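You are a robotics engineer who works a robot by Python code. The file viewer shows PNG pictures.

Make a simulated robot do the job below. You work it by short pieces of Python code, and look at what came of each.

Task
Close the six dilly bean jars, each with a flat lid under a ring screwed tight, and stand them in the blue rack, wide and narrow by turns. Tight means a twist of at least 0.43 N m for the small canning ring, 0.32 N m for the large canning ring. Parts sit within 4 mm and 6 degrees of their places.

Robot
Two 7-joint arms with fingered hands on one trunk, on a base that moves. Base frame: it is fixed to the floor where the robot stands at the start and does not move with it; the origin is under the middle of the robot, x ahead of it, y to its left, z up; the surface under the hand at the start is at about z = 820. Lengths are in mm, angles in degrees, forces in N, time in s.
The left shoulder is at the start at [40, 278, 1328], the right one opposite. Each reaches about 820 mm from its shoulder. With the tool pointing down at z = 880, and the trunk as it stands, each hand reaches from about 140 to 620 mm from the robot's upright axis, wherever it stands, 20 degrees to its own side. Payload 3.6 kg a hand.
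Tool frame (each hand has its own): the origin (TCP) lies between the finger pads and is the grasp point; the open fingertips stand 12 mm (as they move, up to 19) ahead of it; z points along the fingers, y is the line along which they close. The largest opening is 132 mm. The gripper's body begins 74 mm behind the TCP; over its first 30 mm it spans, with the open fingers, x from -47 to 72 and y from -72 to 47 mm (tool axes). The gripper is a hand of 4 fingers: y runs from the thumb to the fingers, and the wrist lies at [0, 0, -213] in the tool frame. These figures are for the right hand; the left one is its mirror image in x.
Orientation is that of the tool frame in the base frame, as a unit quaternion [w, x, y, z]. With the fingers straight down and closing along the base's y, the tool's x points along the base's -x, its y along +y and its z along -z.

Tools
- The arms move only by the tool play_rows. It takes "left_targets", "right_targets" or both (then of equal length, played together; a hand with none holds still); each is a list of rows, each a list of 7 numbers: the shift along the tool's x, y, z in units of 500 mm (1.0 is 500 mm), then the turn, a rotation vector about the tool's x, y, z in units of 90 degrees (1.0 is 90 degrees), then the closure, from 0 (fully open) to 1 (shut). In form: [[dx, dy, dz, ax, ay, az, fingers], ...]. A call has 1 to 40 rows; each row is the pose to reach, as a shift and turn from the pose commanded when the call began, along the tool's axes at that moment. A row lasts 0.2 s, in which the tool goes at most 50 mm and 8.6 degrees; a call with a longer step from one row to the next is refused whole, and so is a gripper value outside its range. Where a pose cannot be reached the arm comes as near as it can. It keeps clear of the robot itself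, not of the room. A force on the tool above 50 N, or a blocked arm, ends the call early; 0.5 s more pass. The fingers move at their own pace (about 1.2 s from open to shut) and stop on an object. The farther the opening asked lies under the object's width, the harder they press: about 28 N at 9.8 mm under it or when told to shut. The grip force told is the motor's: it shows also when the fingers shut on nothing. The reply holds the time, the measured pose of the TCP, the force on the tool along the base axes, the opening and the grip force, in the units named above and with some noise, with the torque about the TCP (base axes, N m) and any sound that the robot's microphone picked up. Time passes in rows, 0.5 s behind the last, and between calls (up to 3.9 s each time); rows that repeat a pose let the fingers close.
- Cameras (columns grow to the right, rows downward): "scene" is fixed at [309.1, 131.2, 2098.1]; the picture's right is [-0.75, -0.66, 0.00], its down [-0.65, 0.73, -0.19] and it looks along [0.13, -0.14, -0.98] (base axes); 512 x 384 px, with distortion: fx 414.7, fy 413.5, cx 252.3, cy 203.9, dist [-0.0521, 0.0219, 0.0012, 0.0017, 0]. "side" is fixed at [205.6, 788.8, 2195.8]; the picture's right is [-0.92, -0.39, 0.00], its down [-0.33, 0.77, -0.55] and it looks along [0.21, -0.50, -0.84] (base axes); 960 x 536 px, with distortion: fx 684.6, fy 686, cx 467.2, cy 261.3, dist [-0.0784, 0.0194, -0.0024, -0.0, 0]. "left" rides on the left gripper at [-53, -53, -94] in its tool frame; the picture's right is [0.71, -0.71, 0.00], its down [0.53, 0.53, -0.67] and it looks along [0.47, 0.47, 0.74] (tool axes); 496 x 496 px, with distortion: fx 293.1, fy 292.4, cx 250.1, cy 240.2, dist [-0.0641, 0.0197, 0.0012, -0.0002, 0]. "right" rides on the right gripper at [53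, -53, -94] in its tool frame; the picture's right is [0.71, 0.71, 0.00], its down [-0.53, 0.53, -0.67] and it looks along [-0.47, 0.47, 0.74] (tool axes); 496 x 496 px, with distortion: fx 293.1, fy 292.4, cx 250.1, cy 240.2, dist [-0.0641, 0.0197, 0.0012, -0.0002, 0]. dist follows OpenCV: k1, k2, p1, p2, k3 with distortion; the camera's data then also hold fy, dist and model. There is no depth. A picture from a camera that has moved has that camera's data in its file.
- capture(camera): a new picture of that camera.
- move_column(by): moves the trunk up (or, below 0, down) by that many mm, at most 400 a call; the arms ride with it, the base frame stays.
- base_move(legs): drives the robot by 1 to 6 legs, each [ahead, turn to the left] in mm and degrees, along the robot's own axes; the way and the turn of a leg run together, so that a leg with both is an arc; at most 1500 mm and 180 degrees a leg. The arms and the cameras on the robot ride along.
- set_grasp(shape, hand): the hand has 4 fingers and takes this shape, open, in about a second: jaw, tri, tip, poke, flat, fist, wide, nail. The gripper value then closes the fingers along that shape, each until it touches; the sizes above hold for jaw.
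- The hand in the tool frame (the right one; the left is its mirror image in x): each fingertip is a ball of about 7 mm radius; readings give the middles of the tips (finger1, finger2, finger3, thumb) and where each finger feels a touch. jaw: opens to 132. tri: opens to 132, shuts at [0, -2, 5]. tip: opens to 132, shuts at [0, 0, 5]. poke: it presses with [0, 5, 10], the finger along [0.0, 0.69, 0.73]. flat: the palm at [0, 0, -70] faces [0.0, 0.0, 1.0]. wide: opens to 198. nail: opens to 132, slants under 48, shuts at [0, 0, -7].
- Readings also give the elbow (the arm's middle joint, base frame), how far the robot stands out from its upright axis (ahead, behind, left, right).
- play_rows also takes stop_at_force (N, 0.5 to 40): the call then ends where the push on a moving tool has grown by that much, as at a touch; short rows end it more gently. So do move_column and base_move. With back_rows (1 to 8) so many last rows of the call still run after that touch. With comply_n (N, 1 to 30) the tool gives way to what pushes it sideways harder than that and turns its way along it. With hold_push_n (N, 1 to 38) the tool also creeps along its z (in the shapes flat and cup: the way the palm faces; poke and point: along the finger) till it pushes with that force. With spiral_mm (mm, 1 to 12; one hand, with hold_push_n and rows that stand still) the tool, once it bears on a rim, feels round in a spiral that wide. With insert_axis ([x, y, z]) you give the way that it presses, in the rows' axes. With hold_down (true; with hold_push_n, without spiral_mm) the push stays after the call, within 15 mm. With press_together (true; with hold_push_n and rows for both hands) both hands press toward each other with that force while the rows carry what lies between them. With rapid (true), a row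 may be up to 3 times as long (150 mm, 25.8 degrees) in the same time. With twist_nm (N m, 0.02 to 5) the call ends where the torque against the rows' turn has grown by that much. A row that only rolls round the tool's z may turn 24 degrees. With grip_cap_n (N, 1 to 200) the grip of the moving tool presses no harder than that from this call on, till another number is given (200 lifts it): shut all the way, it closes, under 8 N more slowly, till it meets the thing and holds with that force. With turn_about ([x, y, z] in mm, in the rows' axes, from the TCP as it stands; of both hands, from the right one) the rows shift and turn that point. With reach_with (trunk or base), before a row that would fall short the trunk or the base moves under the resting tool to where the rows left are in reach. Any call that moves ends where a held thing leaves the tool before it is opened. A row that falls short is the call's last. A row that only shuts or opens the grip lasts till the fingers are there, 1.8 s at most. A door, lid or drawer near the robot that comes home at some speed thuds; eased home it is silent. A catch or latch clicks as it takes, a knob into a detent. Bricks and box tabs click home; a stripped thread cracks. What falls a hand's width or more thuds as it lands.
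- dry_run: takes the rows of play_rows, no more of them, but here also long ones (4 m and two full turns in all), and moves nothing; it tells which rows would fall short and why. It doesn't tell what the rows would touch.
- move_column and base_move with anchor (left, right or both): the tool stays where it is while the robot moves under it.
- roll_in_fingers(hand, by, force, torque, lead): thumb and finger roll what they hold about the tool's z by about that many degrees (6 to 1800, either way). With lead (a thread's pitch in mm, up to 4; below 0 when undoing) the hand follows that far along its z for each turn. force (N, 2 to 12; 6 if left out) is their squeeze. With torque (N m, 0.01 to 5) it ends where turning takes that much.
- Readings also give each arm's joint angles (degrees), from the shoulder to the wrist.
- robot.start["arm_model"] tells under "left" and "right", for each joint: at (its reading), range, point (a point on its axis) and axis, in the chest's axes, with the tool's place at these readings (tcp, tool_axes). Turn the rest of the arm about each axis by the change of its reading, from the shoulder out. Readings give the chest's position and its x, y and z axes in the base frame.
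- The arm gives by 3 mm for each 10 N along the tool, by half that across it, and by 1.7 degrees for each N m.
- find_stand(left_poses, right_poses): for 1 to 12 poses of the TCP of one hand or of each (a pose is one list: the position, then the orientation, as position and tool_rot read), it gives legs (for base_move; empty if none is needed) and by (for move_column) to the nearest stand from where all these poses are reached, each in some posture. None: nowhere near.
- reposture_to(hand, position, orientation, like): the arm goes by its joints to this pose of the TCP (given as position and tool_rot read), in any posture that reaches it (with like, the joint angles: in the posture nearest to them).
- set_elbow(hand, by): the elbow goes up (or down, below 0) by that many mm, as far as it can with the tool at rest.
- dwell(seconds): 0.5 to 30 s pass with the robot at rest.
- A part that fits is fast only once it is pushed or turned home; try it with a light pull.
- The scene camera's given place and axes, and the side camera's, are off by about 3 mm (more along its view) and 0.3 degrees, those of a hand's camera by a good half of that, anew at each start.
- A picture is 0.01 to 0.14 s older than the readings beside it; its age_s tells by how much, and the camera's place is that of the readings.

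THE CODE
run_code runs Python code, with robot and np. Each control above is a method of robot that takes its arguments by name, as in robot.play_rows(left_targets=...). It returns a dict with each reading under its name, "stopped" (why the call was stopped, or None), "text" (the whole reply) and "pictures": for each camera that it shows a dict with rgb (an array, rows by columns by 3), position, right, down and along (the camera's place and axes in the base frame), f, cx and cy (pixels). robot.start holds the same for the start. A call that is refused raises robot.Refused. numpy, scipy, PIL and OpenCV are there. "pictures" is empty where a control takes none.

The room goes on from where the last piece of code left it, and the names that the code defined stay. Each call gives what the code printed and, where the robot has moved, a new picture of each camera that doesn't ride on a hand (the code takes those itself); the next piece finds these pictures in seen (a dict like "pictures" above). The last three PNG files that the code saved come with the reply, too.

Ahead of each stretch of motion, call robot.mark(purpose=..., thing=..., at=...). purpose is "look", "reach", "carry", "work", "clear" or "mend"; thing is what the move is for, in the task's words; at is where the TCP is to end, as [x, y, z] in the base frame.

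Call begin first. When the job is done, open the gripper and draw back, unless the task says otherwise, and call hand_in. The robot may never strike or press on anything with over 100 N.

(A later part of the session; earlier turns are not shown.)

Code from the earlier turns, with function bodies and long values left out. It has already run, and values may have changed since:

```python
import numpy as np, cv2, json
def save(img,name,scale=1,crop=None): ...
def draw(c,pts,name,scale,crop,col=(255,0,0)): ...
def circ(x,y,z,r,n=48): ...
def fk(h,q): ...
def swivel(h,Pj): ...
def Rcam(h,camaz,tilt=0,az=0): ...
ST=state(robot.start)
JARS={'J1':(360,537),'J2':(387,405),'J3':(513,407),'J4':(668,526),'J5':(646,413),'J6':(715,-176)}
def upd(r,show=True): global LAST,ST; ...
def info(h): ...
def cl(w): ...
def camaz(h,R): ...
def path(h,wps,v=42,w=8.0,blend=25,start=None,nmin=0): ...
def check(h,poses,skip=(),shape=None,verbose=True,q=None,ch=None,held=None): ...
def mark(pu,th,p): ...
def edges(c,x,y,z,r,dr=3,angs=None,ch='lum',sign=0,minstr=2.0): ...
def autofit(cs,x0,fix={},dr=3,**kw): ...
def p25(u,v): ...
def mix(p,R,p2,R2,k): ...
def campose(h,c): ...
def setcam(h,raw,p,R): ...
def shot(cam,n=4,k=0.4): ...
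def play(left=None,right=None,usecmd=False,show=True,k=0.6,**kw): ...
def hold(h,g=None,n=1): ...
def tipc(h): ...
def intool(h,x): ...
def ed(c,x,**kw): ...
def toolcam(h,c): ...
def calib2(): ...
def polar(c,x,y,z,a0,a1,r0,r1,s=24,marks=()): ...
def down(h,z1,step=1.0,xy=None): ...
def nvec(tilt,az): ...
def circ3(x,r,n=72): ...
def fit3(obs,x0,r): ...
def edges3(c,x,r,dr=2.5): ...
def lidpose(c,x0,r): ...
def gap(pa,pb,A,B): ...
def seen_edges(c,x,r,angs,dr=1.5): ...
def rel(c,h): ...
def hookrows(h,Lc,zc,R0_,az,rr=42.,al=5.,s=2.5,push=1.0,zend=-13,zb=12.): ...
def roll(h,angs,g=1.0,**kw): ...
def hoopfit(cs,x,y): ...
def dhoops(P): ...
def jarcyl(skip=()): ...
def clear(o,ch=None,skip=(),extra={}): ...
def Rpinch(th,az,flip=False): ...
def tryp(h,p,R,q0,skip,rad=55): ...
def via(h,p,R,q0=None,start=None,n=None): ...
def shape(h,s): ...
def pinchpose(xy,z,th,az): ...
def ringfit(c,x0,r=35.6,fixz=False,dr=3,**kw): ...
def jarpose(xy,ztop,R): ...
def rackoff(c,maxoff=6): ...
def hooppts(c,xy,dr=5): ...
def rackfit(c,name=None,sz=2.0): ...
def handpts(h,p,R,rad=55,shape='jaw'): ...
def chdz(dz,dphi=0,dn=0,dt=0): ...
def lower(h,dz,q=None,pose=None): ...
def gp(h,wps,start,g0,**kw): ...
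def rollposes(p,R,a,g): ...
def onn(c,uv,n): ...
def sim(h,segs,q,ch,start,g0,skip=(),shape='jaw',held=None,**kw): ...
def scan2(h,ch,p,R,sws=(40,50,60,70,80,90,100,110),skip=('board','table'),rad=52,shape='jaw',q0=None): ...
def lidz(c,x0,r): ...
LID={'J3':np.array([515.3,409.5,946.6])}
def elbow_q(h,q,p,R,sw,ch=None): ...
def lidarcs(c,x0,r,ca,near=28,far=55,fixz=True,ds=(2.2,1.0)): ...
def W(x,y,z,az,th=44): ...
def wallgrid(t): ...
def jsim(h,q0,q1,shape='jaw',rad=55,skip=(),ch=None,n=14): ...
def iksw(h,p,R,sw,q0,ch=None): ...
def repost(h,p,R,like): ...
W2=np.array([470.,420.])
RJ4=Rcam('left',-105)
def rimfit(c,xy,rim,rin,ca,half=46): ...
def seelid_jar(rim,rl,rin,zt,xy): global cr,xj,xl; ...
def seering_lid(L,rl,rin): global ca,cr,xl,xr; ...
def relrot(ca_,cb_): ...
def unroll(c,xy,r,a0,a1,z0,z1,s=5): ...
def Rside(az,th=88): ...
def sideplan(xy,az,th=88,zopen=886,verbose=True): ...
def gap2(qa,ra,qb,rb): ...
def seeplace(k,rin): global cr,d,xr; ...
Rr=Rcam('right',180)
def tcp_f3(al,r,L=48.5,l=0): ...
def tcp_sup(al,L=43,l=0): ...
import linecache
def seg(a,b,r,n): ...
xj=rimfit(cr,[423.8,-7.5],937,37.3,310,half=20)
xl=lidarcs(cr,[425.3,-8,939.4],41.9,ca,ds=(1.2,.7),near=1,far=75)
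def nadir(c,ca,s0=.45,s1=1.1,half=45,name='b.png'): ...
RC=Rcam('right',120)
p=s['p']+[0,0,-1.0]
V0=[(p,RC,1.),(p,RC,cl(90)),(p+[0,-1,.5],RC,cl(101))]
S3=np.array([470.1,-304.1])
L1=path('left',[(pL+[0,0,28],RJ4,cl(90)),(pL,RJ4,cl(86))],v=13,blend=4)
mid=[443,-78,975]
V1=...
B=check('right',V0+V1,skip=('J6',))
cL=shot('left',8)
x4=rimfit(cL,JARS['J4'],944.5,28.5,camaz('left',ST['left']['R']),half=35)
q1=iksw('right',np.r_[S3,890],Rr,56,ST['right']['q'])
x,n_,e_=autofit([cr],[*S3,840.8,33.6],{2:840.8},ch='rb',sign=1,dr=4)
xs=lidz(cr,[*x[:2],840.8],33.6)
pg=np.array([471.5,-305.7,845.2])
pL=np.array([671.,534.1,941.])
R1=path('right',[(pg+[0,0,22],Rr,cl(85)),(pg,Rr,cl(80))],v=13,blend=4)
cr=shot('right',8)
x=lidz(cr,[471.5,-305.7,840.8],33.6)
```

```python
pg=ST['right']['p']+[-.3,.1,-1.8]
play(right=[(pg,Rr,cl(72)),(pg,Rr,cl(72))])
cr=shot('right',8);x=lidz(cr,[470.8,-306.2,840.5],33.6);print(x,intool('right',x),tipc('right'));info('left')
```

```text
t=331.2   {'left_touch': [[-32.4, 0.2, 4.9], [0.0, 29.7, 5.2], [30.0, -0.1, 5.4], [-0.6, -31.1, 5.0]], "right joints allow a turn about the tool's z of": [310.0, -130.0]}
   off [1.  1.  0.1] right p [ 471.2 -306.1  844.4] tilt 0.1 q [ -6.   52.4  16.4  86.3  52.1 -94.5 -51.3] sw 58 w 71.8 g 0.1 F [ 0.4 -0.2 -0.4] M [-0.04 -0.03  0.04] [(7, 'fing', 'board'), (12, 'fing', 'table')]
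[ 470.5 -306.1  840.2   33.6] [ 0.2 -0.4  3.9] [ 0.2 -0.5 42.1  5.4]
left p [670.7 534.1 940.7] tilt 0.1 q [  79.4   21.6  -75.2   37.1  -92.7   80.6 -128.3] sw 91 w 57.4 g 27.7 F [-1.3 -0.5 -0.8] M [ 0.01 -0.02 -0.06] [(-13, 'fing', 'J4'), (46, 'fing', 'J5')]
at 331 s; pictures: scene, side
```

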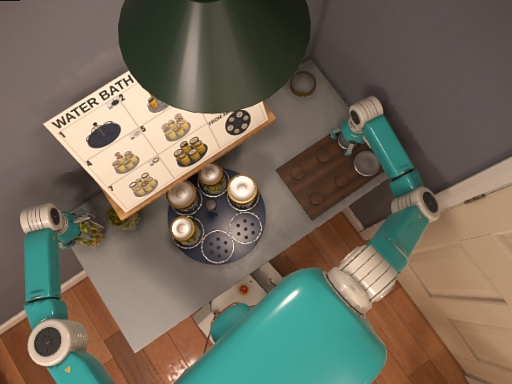

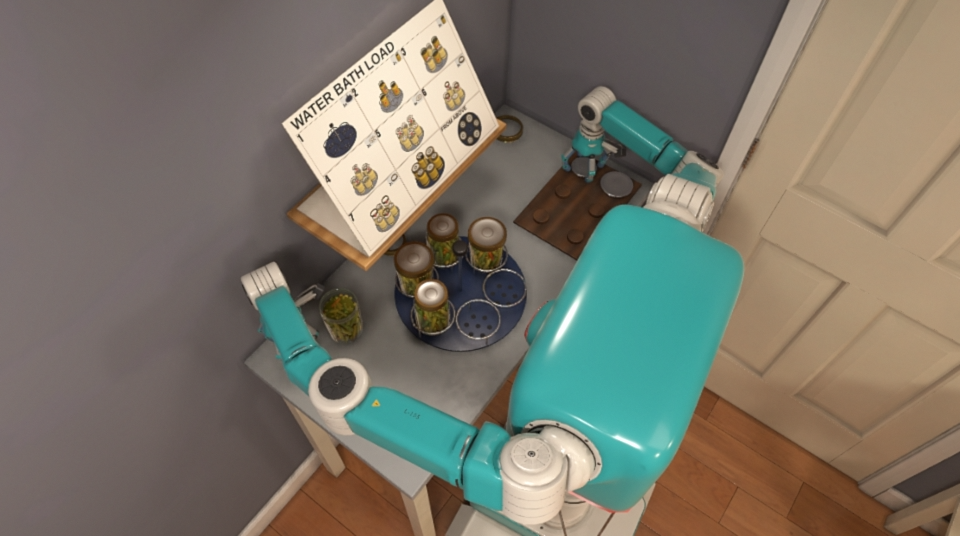

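```python
pg=ST['right']['p'].copy()
play(right=[(pg,Rr,1.),(pg,Rr,1.)],grip_cap_n=5)
cr=shot('right',8);x=lidz(cr,[470.6,-306.2,840.5],33.6);print(x,intool('right',x),tipc('right'))
p=ST['right']['p'];pL=ST['left']['p']
RA=path('right',[(p+[0,0,40],Rr,None),([445,-160,925],Rcam('right',186),None),([412,-20,970],Rcam('right',194),None),([403,60,982],Rcam('right',200),None)],blend=18,v=30)
B=check('right',[(a,b,cl(62)) for a,b,c in RA],skip=('board','table'))
print(np.array([np.r_[x,swivel('right',fk('right',x)[2])] for x,_ in B]).round()[::3])
RW=Rcam('left',-125)
LA=path('left',[(pL+[0,0,20],RJ4,1.),([570,528,pL[2]+20],Rcam('left',-113),1.),(np.r_[W2,pL[2]+20],RW,1.),(np.r_[W2,pL[2]+5],RW,1.)],v=19,blend=10)
A=check('left',[(a,b,cl(60)) for a,b,c in LA],skip=('J4',),held=(40,-119,4));print(gap(None,None,A,B))
```

```text
t=332.1   {'left_touch': [[-33.0, 0.2, 5.5], [-0.2, 29.7, 5.0], [29.9, 0.4, 5.0], [0.4, -32.4, 4.6]], 'right_touch': [[33.2, -1.7, 6.0], [1.0, 33.0, 4.7], [-32.8, 1.5, 4.7], [-1.5, -32.8, 4.8]], "right joints allow a turn about the tool's z of": [310.0, -130.0]}
   off [ 1.2  0.3 -0.2] right p [ 471.6 -305.8  844. ] tilt 0.2 q [ -5.5  52.6  16.1  85.6  52.4 -94.8 -52. ] sw 58 w 61.9 g 5.3 F [-0.4  0.1 -0.3] M [ 0.05  0.   -0.01] [(7, 'fing', 'board'), (12, 'fing', 'table')]
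[ 471.5 -305.5  840.9   33.6] [0.2 0.1 3.2] [-0.1  0.5 38.3  5.1]
right 16 rows; end q [  29.9   53.7  -31.5  141.9   71.5 -113.5   18.1] sw 62 lim 1 err 0.000 [(35, ('fing', 'J6'), 15), (39, ('body', 'wallR'), 0), (41, ('fing', 'wallR'), 0), (44, ('elbow', 'casing'), 1), (45, ('wrist', 'wallR'), 0)]
[[  -6.   53.   17.   87.   53.  -96.  -51.   58.]
 [  -8.   53.   18.  104.   55. -105.  -41.   56.]
 [  -6.   50.   14.  120.   56. -113.  -29.   53.]
 [  -1.   56.    2.  132.   64. -113.  -11.   59.]
 [  15.   58.  -17.  141.   70. -113.    7.   62.]
 [  30.   54.  -32.  142.   72. -114.   18.   62.]]
left 16 rows; end q [  75.3   35.6  -79.2  104.5 -100.8   82.1  -94.4] sw 91 lim 32 err 0.000 [(37, ('fing', 'J5'), 3), (37, ('held', 'J5'), 2), (49, ('fing', 'J1'), 15), (60, ('fing', 'wallB'), 0), (60, ('held', 'hoops'), 15)]
216
at 332 s; pictures: scene, side
```

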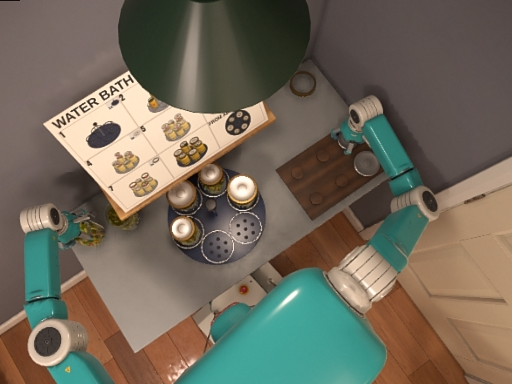

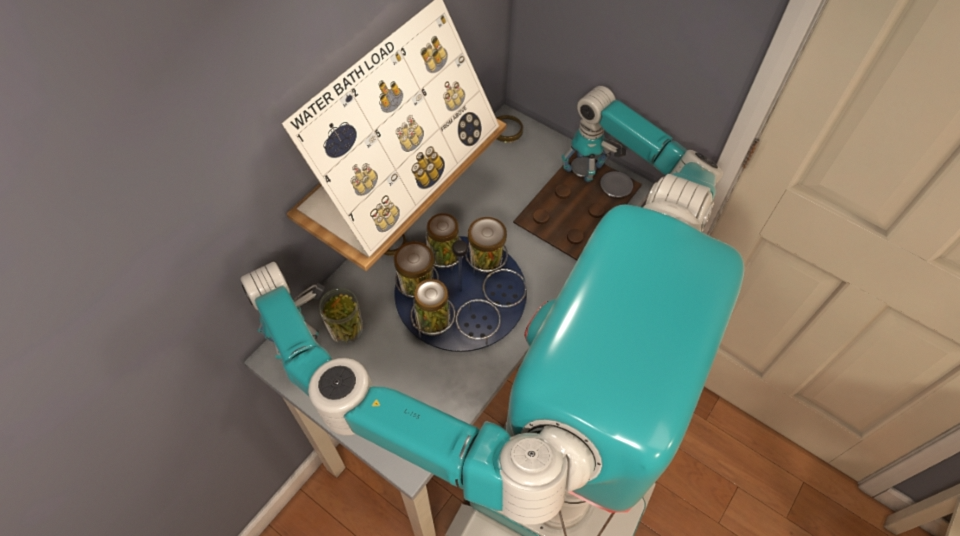

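```python
RA=path('right',[(p+[0,0,40],Rr,None),([448,-160,930],Rcam('right',186),None),([422,-20,978],Rcam('right',194),None),([414,50,984],Rcam('right',200),None)],blend=18,v=30)
B=check('right',[(a,b,cl(62)) for a,b,c in RA],skip=('board','table'))
mark('carry','dilly bean jar',np.r_[W2,pL[2]])
play(left=LA,right=RA)
play(left=down('left',pL[2]-4,1.3),stop_at_force=6)
cr=shot('right',8);x=lidz(cr,ST['right']['p']+[0,0,-3.2],33.6);print(x,intool('right',x),tipc('right'))
cL=shot('left',8);x4=rimfit(cL,ST['left']['p'][:2],944.5,28.5,camaz('left',ST['left']['R']),half=25);print(intool('left',x4),ST['left']['p'])
draw(cr,circ(*x),'a.png',2,(0,0,496,496));draw(cL,circ(*x4),'b.png',2,(0,0,496,496))
```

```text
right 16 rows; end q [  28.8   54.7  -28.8  140.1   71.9 -113.5   14.6] sw 62 lim 2 err 0.000 [(34, ('fing', 'J6'), 15), (39, ('body', 'wallR'), 0), (41, ('fing', 'wallR'), 0), (44, ('elbow', 'casing'), 1), (45, ('wrist', 'wallR'), 0)]
t=335.8   {'left_touch': [[-31.7, -0.5, 5.6], [-0.7, 29.5, 5.3], [29.9, 0.2, 5.0], [1.3, -32.2, 4.6]], 'right_touch': [[33.1, -1.0, 4.6], [1.8, 33.0, 5.1], [-33.2, 1.5, 5.5], [-1.4, -32.9, 4.4]], "left joints allow a turn about the tool's z of": [80.0, -280.0], "right joints allow a turn about the tool's z of": [150.0, -190.0]}
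   off [ 0.7 -0.4  1.6] left p [470.4 419.8 946.2] tilt 0.2 q [  75.9   35.5  -79.1  104.9 -100.5   82.6  -93.6] sw 91 w 57.4 g 27.7 F [-0.8 -0.1 -6.4] M [ 0.01 -0.01  0.02] [(49, 'fing', 'J1'), (65, 'wrist', 'shelf')]
   off [0.6 0.2 1.3] right p [414.4  50.1 984.8] tilt 0.1 q [  38.5   65.4  -41.   141.    77.1 -100.7   18.9] sw 76 w 61.5 g 4.9 F [-0.2  0.   0.3] M [-0.    0.01  0.  ] [(36, 'fing', 'J6'), (85, 'fing', 'knob')]
t=337.7 STOP: stopped in row 7 (left hand): the force on the tool changed by as much as was asked; the commanded pose now lies on the row's line, as far along as the tool got {'left_touch': [[-32.5, -0.1, 5.2], [0.5, 29.8, 4.8], [29.9, -0.4, 5.2], [-0.1, -31.6, 4.7]], 'right_touch': [[32.9, -0.8, 5.5], [1.2, 33.1, 6.1], [-33.5, 2.0, 5.0], [-0.9, -33.5, 5.2]], "left joints allow a turn about the tool's z of": [80.0, -280.0], 'stopped in row 7 (left hand)': "the force on the tool changed by as much as was asked; the commanded pose now lies on the row's line, as far along as the tool got"}
   off [ 0.1 -0.5  2.7] left p [470.5 419.3 939.8] tilt 0.3 q [  75.4   35.1  -79.5  104.4 -101.    82.1  -93.8] sw 91 w 57.5 g 27.5 F [-0.   0.6 -5.8] M [-0.01 -0.02 -0.01] [(47, 'fing', 'J1'), (63, 'wrist', 'shelf')]
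[414.2  50.5 981.5  33.6] [0.2 0.5 3.3] [-0.1 -0.3 37.9  4.7]
rim [471.  419.3 944.5  28.5] 17 med 0.20
[ 0.2  1.  -4.4] [470.  418.9 940.1]
at 338 s; pictures: scene, side, a.png, b.png
```

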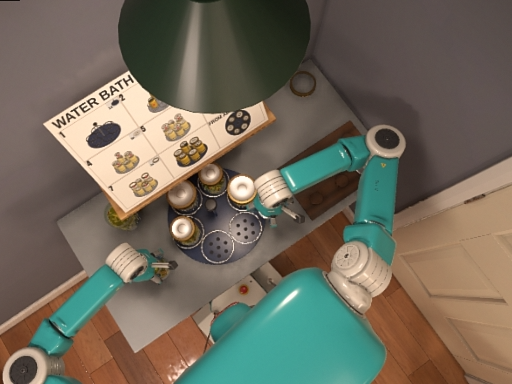

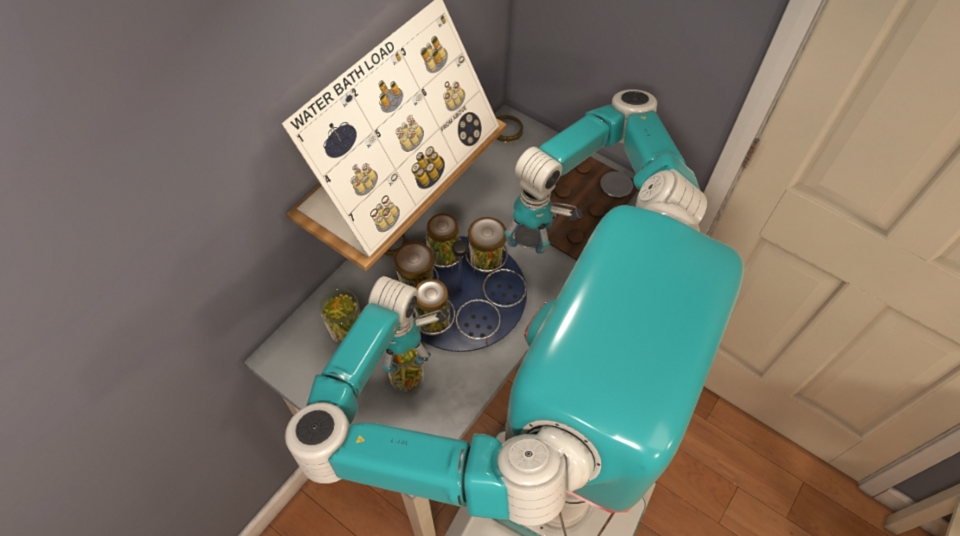

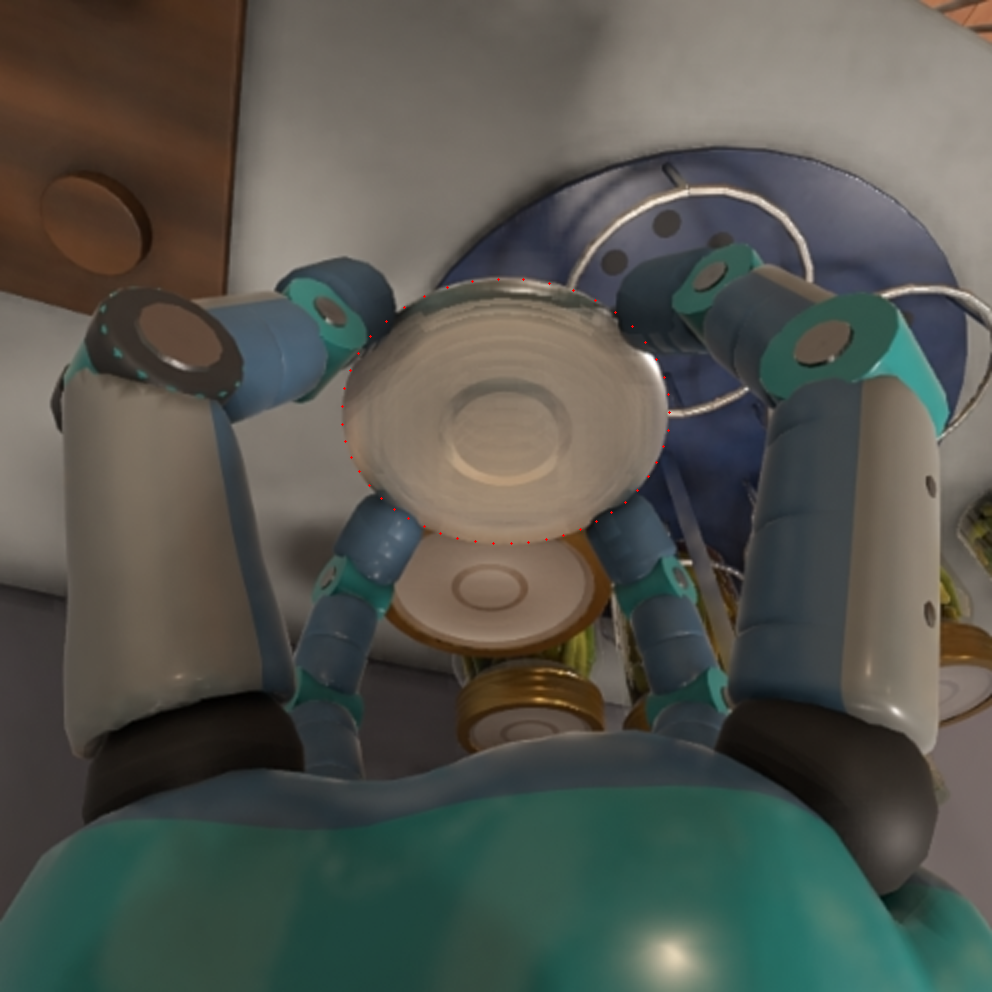

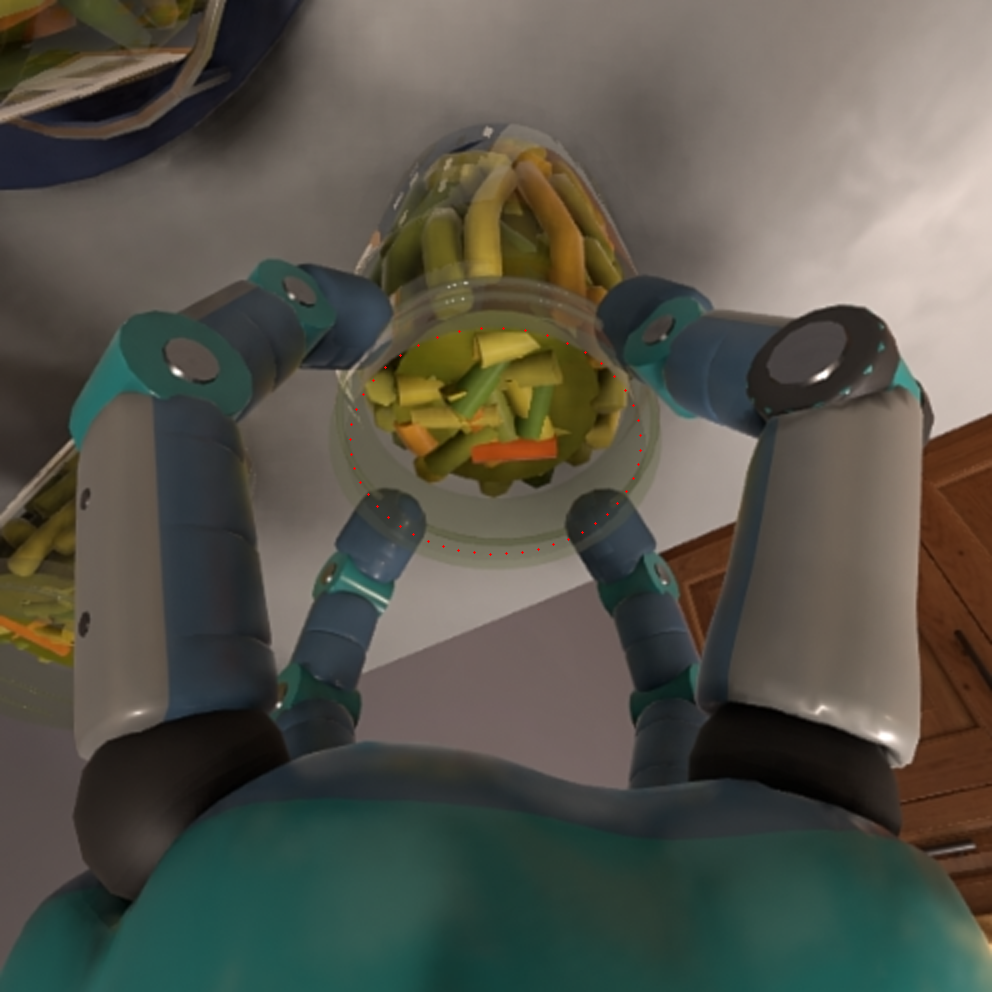

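```python
JARS['J4']=(470.8,419.2)
pL=ST['left']['p']+[0,0,-1.3]
LB=[(pL,RW,1.),(pL,RW,cl(70)),(pL+[0,0,1],RW,cl(86))]
RJ5=Rcam('left',0,12,-90);pW=np.array([648,548,1003.])
LB2=gp('left',[(pL+[0,0,50],RW,None),([530,520,1003],Rcam('left',-85),None),(pW,RJ5,cl(108))],LB[-1][:2],cl(86),blend=14)
A=check('left',LB+LB2,skip=('J4',));check('left',LB2[2:],q=A[4][0]);print(np.array([a for a,b,c in LB2]).round()[:6])
RB=path('right',[([406,175,985],Rcam('right',210),None),([425,325,993],Rcam('right',220),None),([*JARS['J4'],990],Rcam('right',225),None)],blend=18,v=30)
RB=hold('right',n=3)+RB
B=check('right',[(a,b,cl(62)) for a,b,c in RB]);print(gap(None,None,A,B))
# grasp of J5 from there
for tl in(10,13,16):
    Rj=Rcam('left',0,tl,-90);pj=np.array([646,413,932.])
    sim('left',[(pj-52*Rj[:,2],Rj,cl(108)),(pj,Rj,cl(104))],A[-1][0],ST['ch'],(pW,RJ5),cl(108),skip=('J5',))
```

```text
left 22 rows; end q [ 78.3  36.3 -68.5  55.  -84.1  82.9 -20.9] sw 87 lim 29 err 0.000 [(33, ('cam', 'wallB'), 21), (41, ('fing', 'J1'), 2), (46, ('cam', 'shelf'), 9), (61, ('wrist', 'shelf'), 0), (62, ('body', 'shelf'), 5)]
left 17 rows; end q [ 78.3  36.3 -68.5  55.  -84.1  82.9 -20.9] sw 87 lim 29 err 0.000 [(30, ('fing', 'J4'), 0), (33, ('cam', 'wallB'), 16), (46, ('cam', 'shelf'), 4), (62, ('body', 'shelf'), 0), (63, ('fing', 'J5'), 11)]
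[[ 470.  419.  958.]
 [ 474.  426.  989.]
 [ 486.  446.  993.]
 [ 497.  465.  995.]
 [ 509.  484.  998.]
 [ 520.  503. 1001.]]
right 18 rows; end q [ 76.4   1.8 -60.9  74.8  68.6 -99.6   0.1] sw 68 lim 3 err 0.000 [(22, ('fing', 'J1'), 11), (23, ('fing', 'knob'), 8), (26, ('fing', 'J6'), 4), (28, ('fing', 'J4'), 17), (37, ('fing', 'post'), 8)]
82
left 6 rows; end q [ 78.3  16.8 -73.2  45.7 -89.5  75.7 -11.7] sw 86 lim 33 err 0.000 [(22, ('wrist', 'shelf'), 5), (26, ('body', 'shelf'), 5), (34, ('cam', 'wallB'), 0), (41, ('wrist', 'chart'), 5), (42, ('body', 'chart'), 5)]
left 6 rows; end q [ 77.2  18.1 -71.9  46.6 -88.2  74.6 -13. ] sw 85 lim 33 err 0.000 [(32, ('wrist', 'shelf'), 5), (34, ('body', 'shelf'), 5), (34, ('cam', 'wallB'), 0), (46, ('body', 'chart'), 3), (52, ('wrist', 'chart'), 5)]
left 6 rows; end q [ 76.1  19.2 -70.5  47.3 -86.8  73.6 -14.5] sw 84 lim 33 err 0.000 [(34, ('cam', 'wallB'), 0), (43, ('body', 'shelf'), 5), (43, ('wrist', 'shelf'), 5), (53, ('body', 'chart'), 3), (62, ('wrist', 'chart'), 5)]
at 338 s; pictures: none, as the robot has not moved
```

```python
RJ5=Rcam('left',0,10,-90)
LB2=gp('left',[(pL+[0,0,50],RW,None),([530,525,1003],Rcam('left',-88),None),(pW,RJ5,cl(108))],LB[-1][:2],cl(86),blend=14)
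RB=path('right',[([405,175,986],Rcam('right',210),None),([422,325,995],Rcam('right',220),None),([*JARS['J4'],990],Rcam('right',225),None)],blend=18,v=30)
RB=hold('right',n=5)+RB
A=check('left',LB+LB2,skip=('J4',));B=check('right',[(a,b,cl(62)) for a,b,c in RB]);print(gap(None,None,A,B))
mark('carry','flat lid',[*JARS['J4'],951])
play(left=LB+LB2,right=RB)
seelid_jar(944.5,33.6,28.5,3.3,JARS['J4'])
cL=shot('left',6);save(cL['rgb'],'c.png',2)
```

```text
left 22 rows; end q [ 79.   35.9 -69.3  55.3 -85.4  83.4 -19.8] sw 87 lim 29 err 0.000 [(33, ('cam', 'wallB'), 21), (41, ('fing', 'J1'), 2), (51, ('cam', 'shelf'), 9), (61, ('wrist', 'shelf'), 0), (63, ('body', 'shelf'), 4)]
right 20 rows; end q [ 76.4   1.8 -60.9  74.8  68.7 -99.6   0.1] sw 68 lim 3 err 0.000 [(24, ('fing', 'J1'), 13), (25, ('fing', 'knob'), 10), (27, ('fing', 'J6'), 6), (28, ('fing', 'J4'), 19), (38, ('fing', 'post'), 10)]
92
t=343.1   {'right_touch': [[32.3, -0.9, 4.7], [0.8, 33.2, 5.6], [-32.3, 1.1, 5.4], [-0.6, -33.3, 5.3]], "left joints allow a turn about the tool's z of": [150.0, -190.0], "right joints allow a turn about the tool's z of": [180.0, -170.0]}
   off [ 0.7  1.3 -0.6] left p [ 648.4  548.8 1002.6] tilt 10.1 q [ 78.9  36.1 -69.3  55.5 -85.3  83.4 -19.8] sw 87 w 107.1 g 0.1 F [ 0.2  0.3 -0.4] M [ 0.01 -0.04  0.01] [(34, 'cam', 'wallB'), (81, 'fing', 'J5')]
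   off [ 0.9 -0.6 -0.7] right p [471.3 418.9 989.6] tilt 0.2 q [ 82.3   5.1 -68.9  75.6  77.5 -92.4   2.6] sw 79 w 61.2 g 5.0 F [-0.4  0.3  0.8] M [0.01 0.02 0.  ] [(30, 'fing', 'J4'), (62, 'body', 'shelf')]
lid [471.5 419.4 986.4  33.6] [-0.1  0.4  3.4]
rim [468.3 419.  944.5  28.5] 31 med 0.30
at 343 s; pictures: scene, side, a.png, b.png, c.png
```

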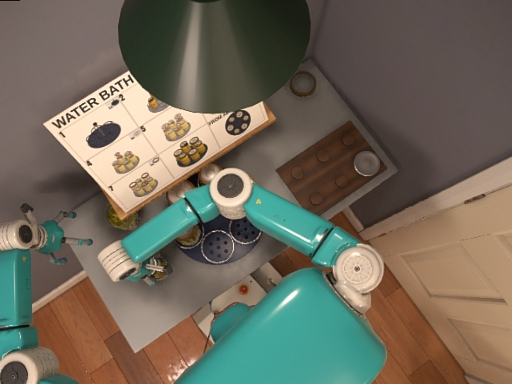

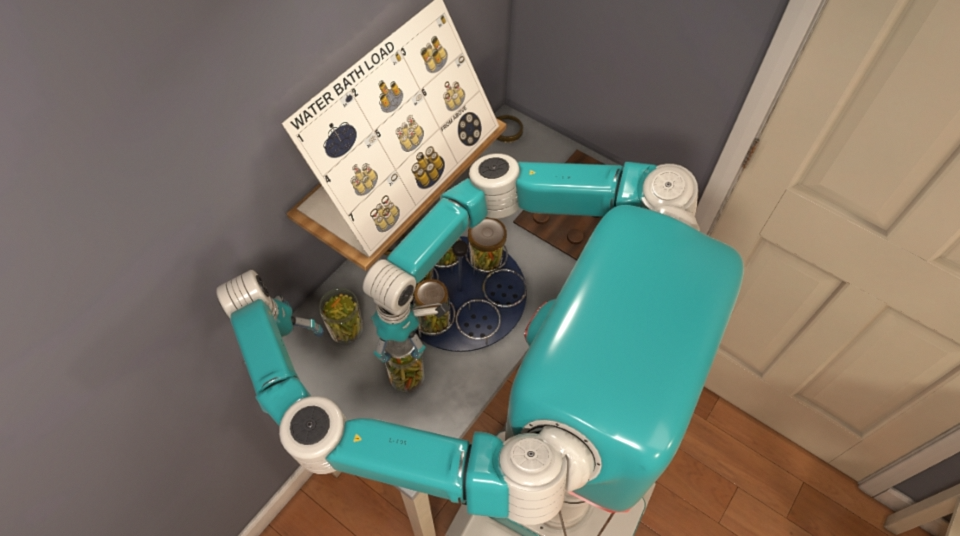

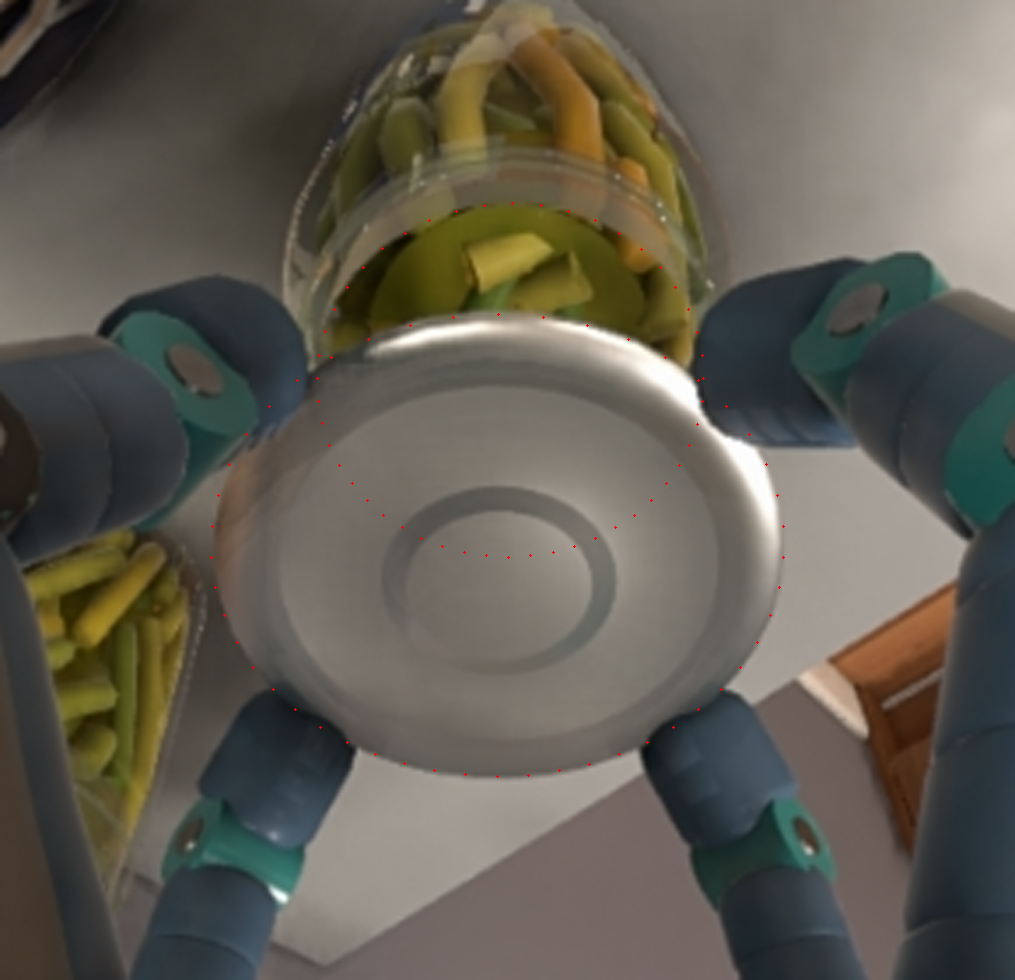

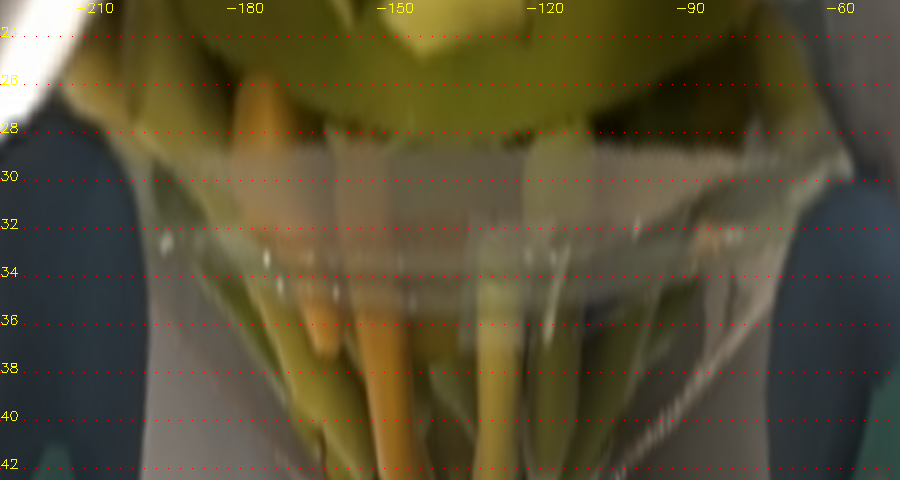

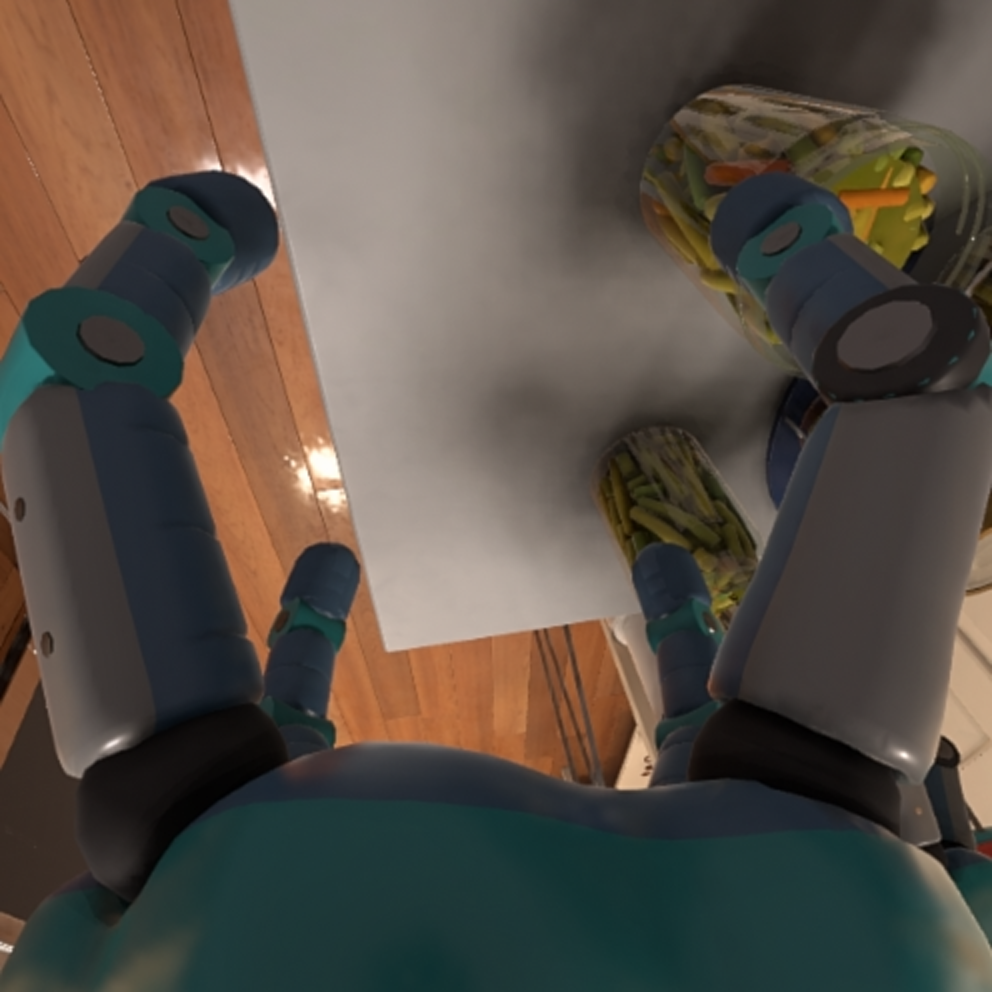

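```python
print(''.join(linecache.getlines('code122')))
s=ST['right'];p=s['p'];Rw=Rcam('right',225);xy=p[:2]+xj[:2]-xl[:2]+[.5,.5];xj4=xj.copy()
play(right=path('right',[(np.r_[xy,975],Rw,None),(np.r_[xy,954.5],Rw,None)],v=14,blend=4))
cr=shot('right',10);xl2=lidz(cr,ST['right']['p']+[0,0,-3.4],33.6);print(xl2,intool('right',xl2),xl2[:2]-xj[:2])
ca=camaz('right',ST['right']['R'])
save(polar(cr,xl2[0],xl2[1],944.5,ca-60,ca+60,26,42,s=30),'b.png')
im=nadir(cr,ca,.15,.8,name='c.png')
```

```text
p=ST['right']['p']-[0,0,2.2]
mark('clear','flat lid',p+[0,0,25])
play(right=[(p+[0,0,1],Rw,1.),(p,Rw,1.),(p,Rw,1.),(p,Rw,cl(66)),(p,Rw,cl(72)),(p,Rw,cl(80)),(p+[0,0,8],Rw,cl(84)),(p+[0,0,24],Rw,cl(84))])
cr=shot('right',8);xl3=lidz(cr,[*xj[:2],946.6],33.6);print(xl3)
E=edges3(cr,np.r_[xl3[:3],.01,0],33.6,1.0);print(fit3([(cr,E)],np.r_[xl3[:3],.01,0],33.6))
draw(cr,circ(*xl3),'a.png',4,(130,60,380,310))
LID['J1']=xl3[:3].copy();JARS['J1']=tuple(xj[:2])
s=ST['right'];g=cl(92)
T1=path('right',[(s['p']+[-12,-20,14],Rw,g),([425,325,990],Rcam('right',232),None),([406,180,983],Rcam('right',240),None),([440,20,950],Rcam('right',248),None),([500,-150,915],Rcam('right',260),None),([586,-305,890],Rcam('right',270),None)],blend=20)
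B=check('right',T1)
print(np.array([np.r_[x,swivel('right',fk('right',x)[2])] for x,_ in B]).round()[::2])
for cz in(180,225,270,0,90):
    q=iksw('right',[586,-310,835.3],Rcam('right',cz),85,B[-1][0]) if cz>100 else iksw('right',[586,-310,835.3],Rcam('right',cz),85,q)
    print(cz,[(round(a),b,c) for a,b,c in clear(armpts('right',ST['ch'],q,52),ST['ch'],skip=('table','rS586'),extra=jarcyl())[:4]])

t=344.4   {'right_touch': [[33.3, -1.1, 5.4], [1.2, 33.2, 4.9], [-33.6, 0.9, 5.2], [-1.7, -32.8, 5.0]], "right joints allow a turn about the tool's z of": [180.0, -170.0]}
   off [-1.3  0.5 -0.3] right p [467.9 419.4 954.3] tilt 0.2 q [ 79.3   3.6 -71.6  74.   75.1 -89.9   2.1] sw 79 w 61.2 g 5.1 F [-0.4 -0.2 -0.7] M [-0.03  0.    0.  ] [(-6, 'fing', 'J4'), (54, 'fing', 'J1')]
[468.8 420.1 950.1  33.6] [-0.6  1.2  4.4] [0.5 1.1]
at 344 s; pictures: scene, side, b.png, c.png
```

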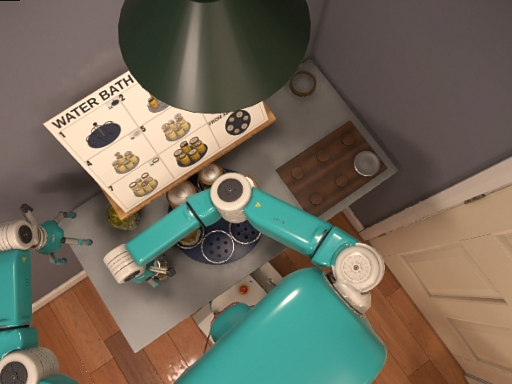

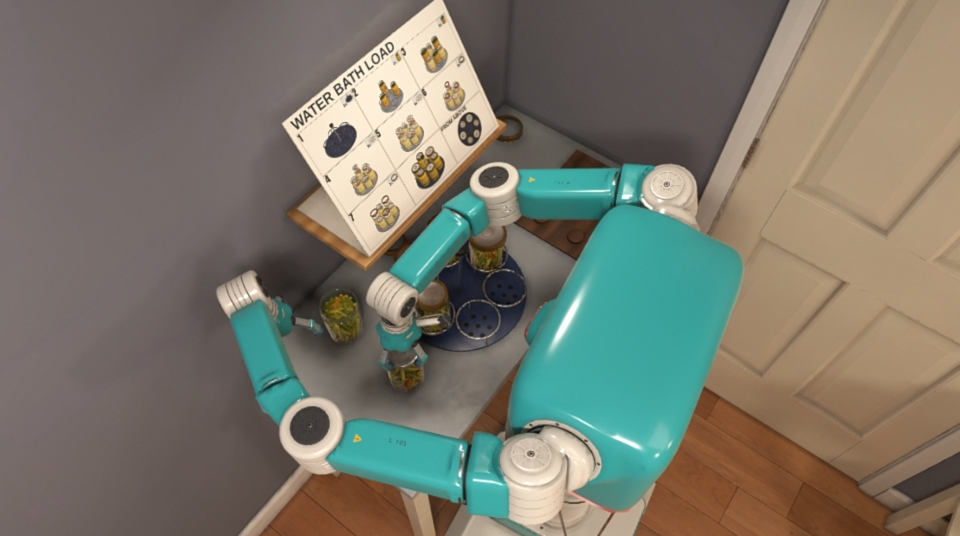

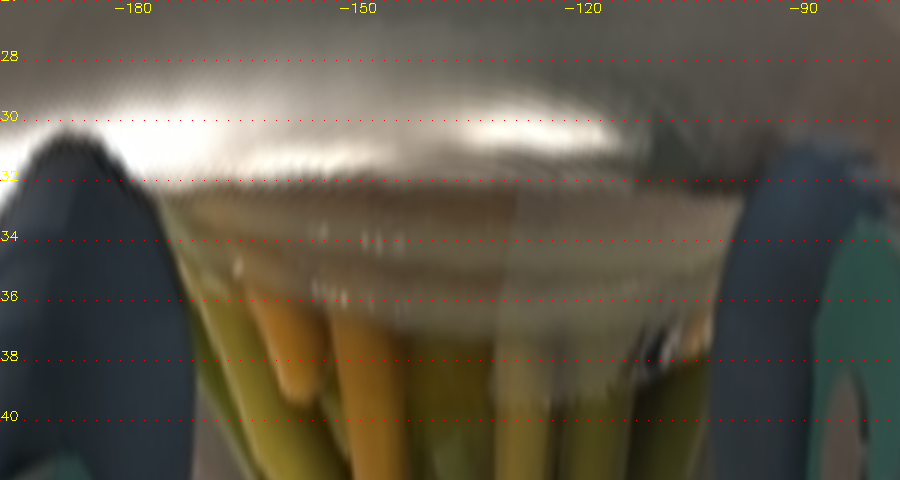

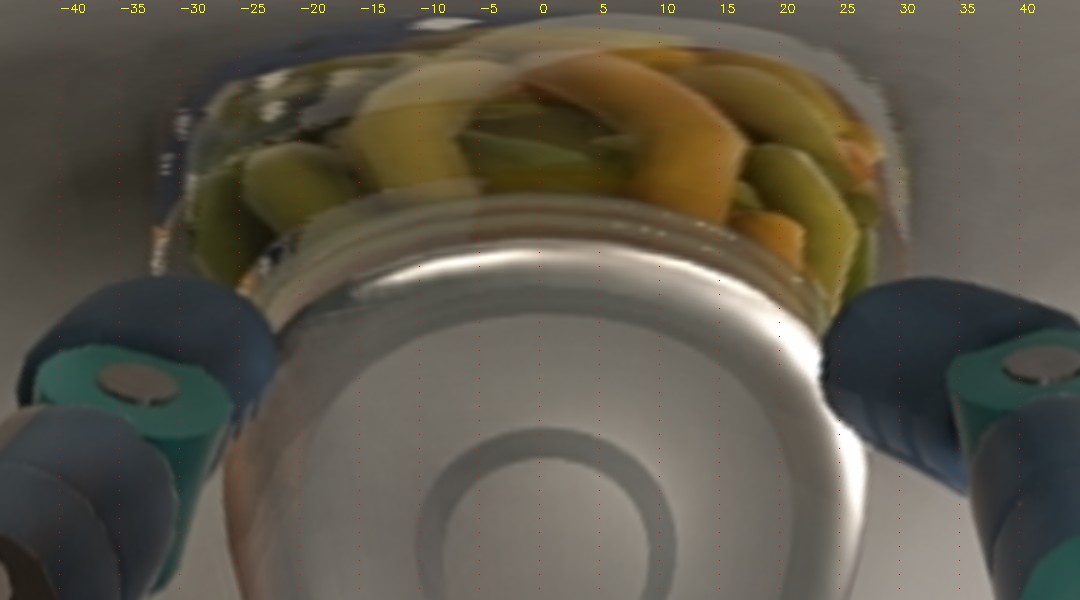

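```python
p=ST['right']['p']+[.95,-.95,-3.1]
play(right=[(p+[0,0,2],Rw,1.),(p+[0,0,.8],Rw,1.),(p,Rw,1.)])
cr=shot('right',10);xl2=lidz(cr,ST['right']['p']+[0,0,-3.6],33.6);print(xl2,intool('right',xl2),xl2[:2]-xj[:2])
ca=camaz('right',ST['right']['R'])
save(polar(cr,xl2[0],xl2[1],944.5,ca-60,ca+60,26,42,s=30),'b.png')
im=nadir(cr,ca,.15,.8,name='c.png')
```

```text
t=345.1   {'right_touch': [[32.3, -1.0, 4.9], [1.0, 32.5, 4.6], [-32.8, 0.6, 4.6], [-0.6, -32.3, 4.7]], "right joints allow a turn about the tool's z of": [180.0, -170.0]}
   off [ 0.2 -0.1  0.9] right p [469.3 418.  951.9] tilt 0.2 q [ 79.    3.7 -71.7  74.1  74.9 -89.7   2. ] sw 79 w 61.2 g 4.8 F [ 0.2  0.4 -0.2] M [0.   0.   0.01] [(-8, 'fing', 'J4'), (53, 'fing', 'J1')]
[469.2 419.  947.3  33.6] [-0.7  1.2  4.3] [ 0.9 -0. ]
at 345 s; pictures: scene, side, b.png, c.png
```

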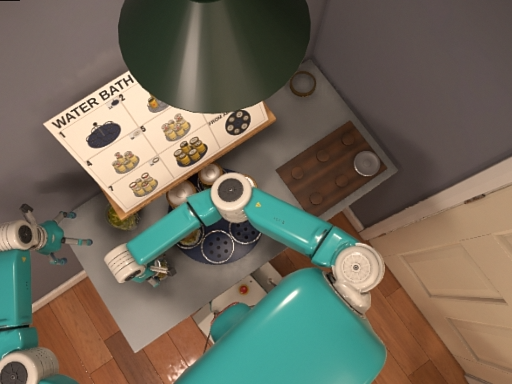

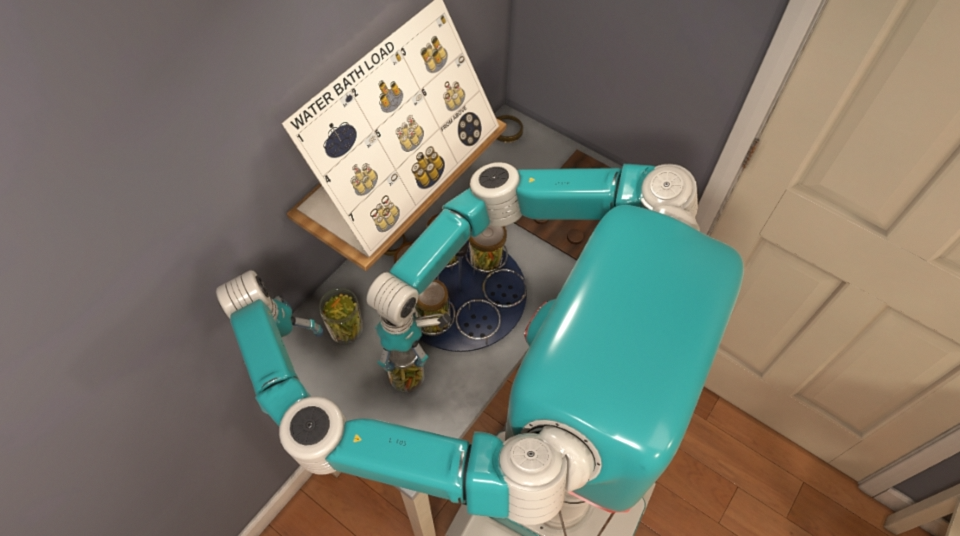

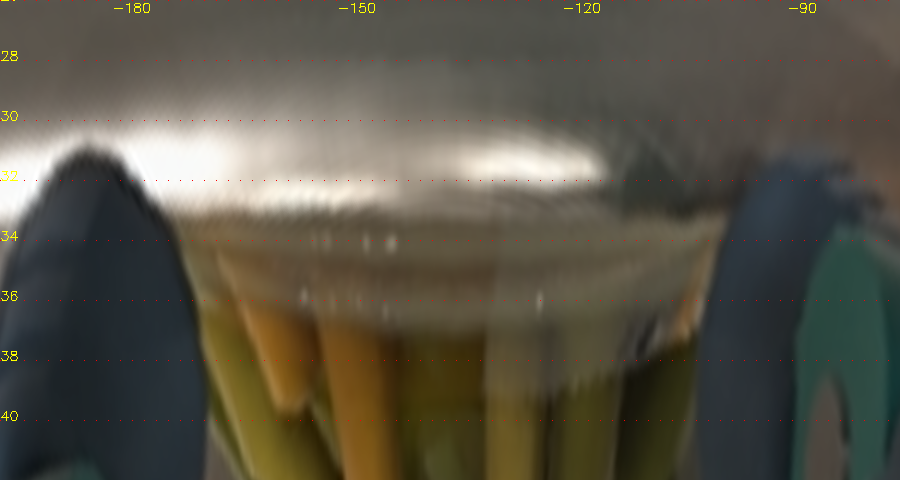

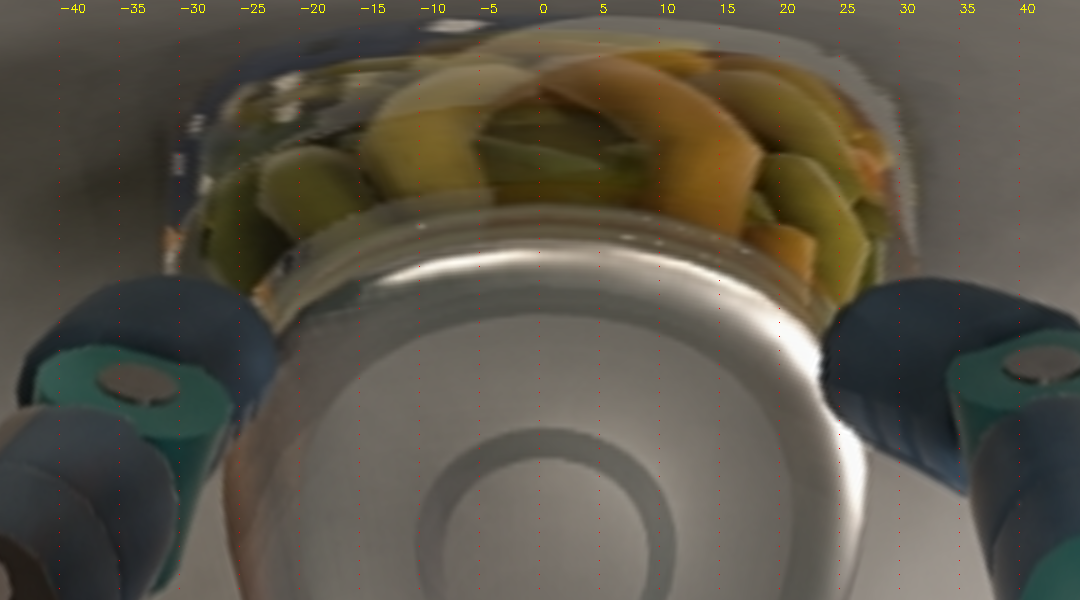

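```python
p=ST['right']['p']+[.15,-.15,-.8]
mark('clear','flat lid',p+[0,0,25])
play(right=[(p,Rw,1.),(p,Rw,cl(66)),(p,Rw,cl(72)),(p,Rw,cl(80)),(p+[0,0,8],Rw,cl(84)),(p+[0,0,24],Rw,cl(84))])
cr=shot('right',10);xl3=lidz(cr,[469.2,419,946.6],33.6);print(xl3)
E=edges3(cr,np.r_[xl3[:3],.01,0],33.6,1.0);print(fit3([(cr,E)],np.r_[xl3[:3],.01,0],33.6))
draw(cr,circ(*xl3),'a.png',4,(130,60,380,310))
ca=camaz('right',ST['right']['R'])
save(polar(cr,xl3[0],xl3[1],944.5,ca-75,ca+75,26,42,s=30),'b.png');im=nadir(cr,ca,.15,.7,name='c.png')
LID['J4']=xl3[:3].copy()
```

```text
t=347.5   {"right joints allow a turn about the tool's z of": [180.0, -170.0]}
   off [-0.3 -0.9 -1.2] right p [468.5 417.2 974.1] tilt 0.1 q [ 80.6   4.7 -69.8  75.9  76.  -91.5   2.8] sw 79 w 83.8 g 0.0 F [ 0.6 -0.   0.4] M [ 0.01 -0.03  0.01] [(15, 'fing', 'J4'), (51, 'fing', 'J1')]
[469.  417.6 946.3  33.6]
(array([ 469. ,  417.6,  946.2,   -0.4, -310.5]), np.float64(1.1521730618849109))
at 347 s; pictures: scene, side, a.png, b.png, c.png
```

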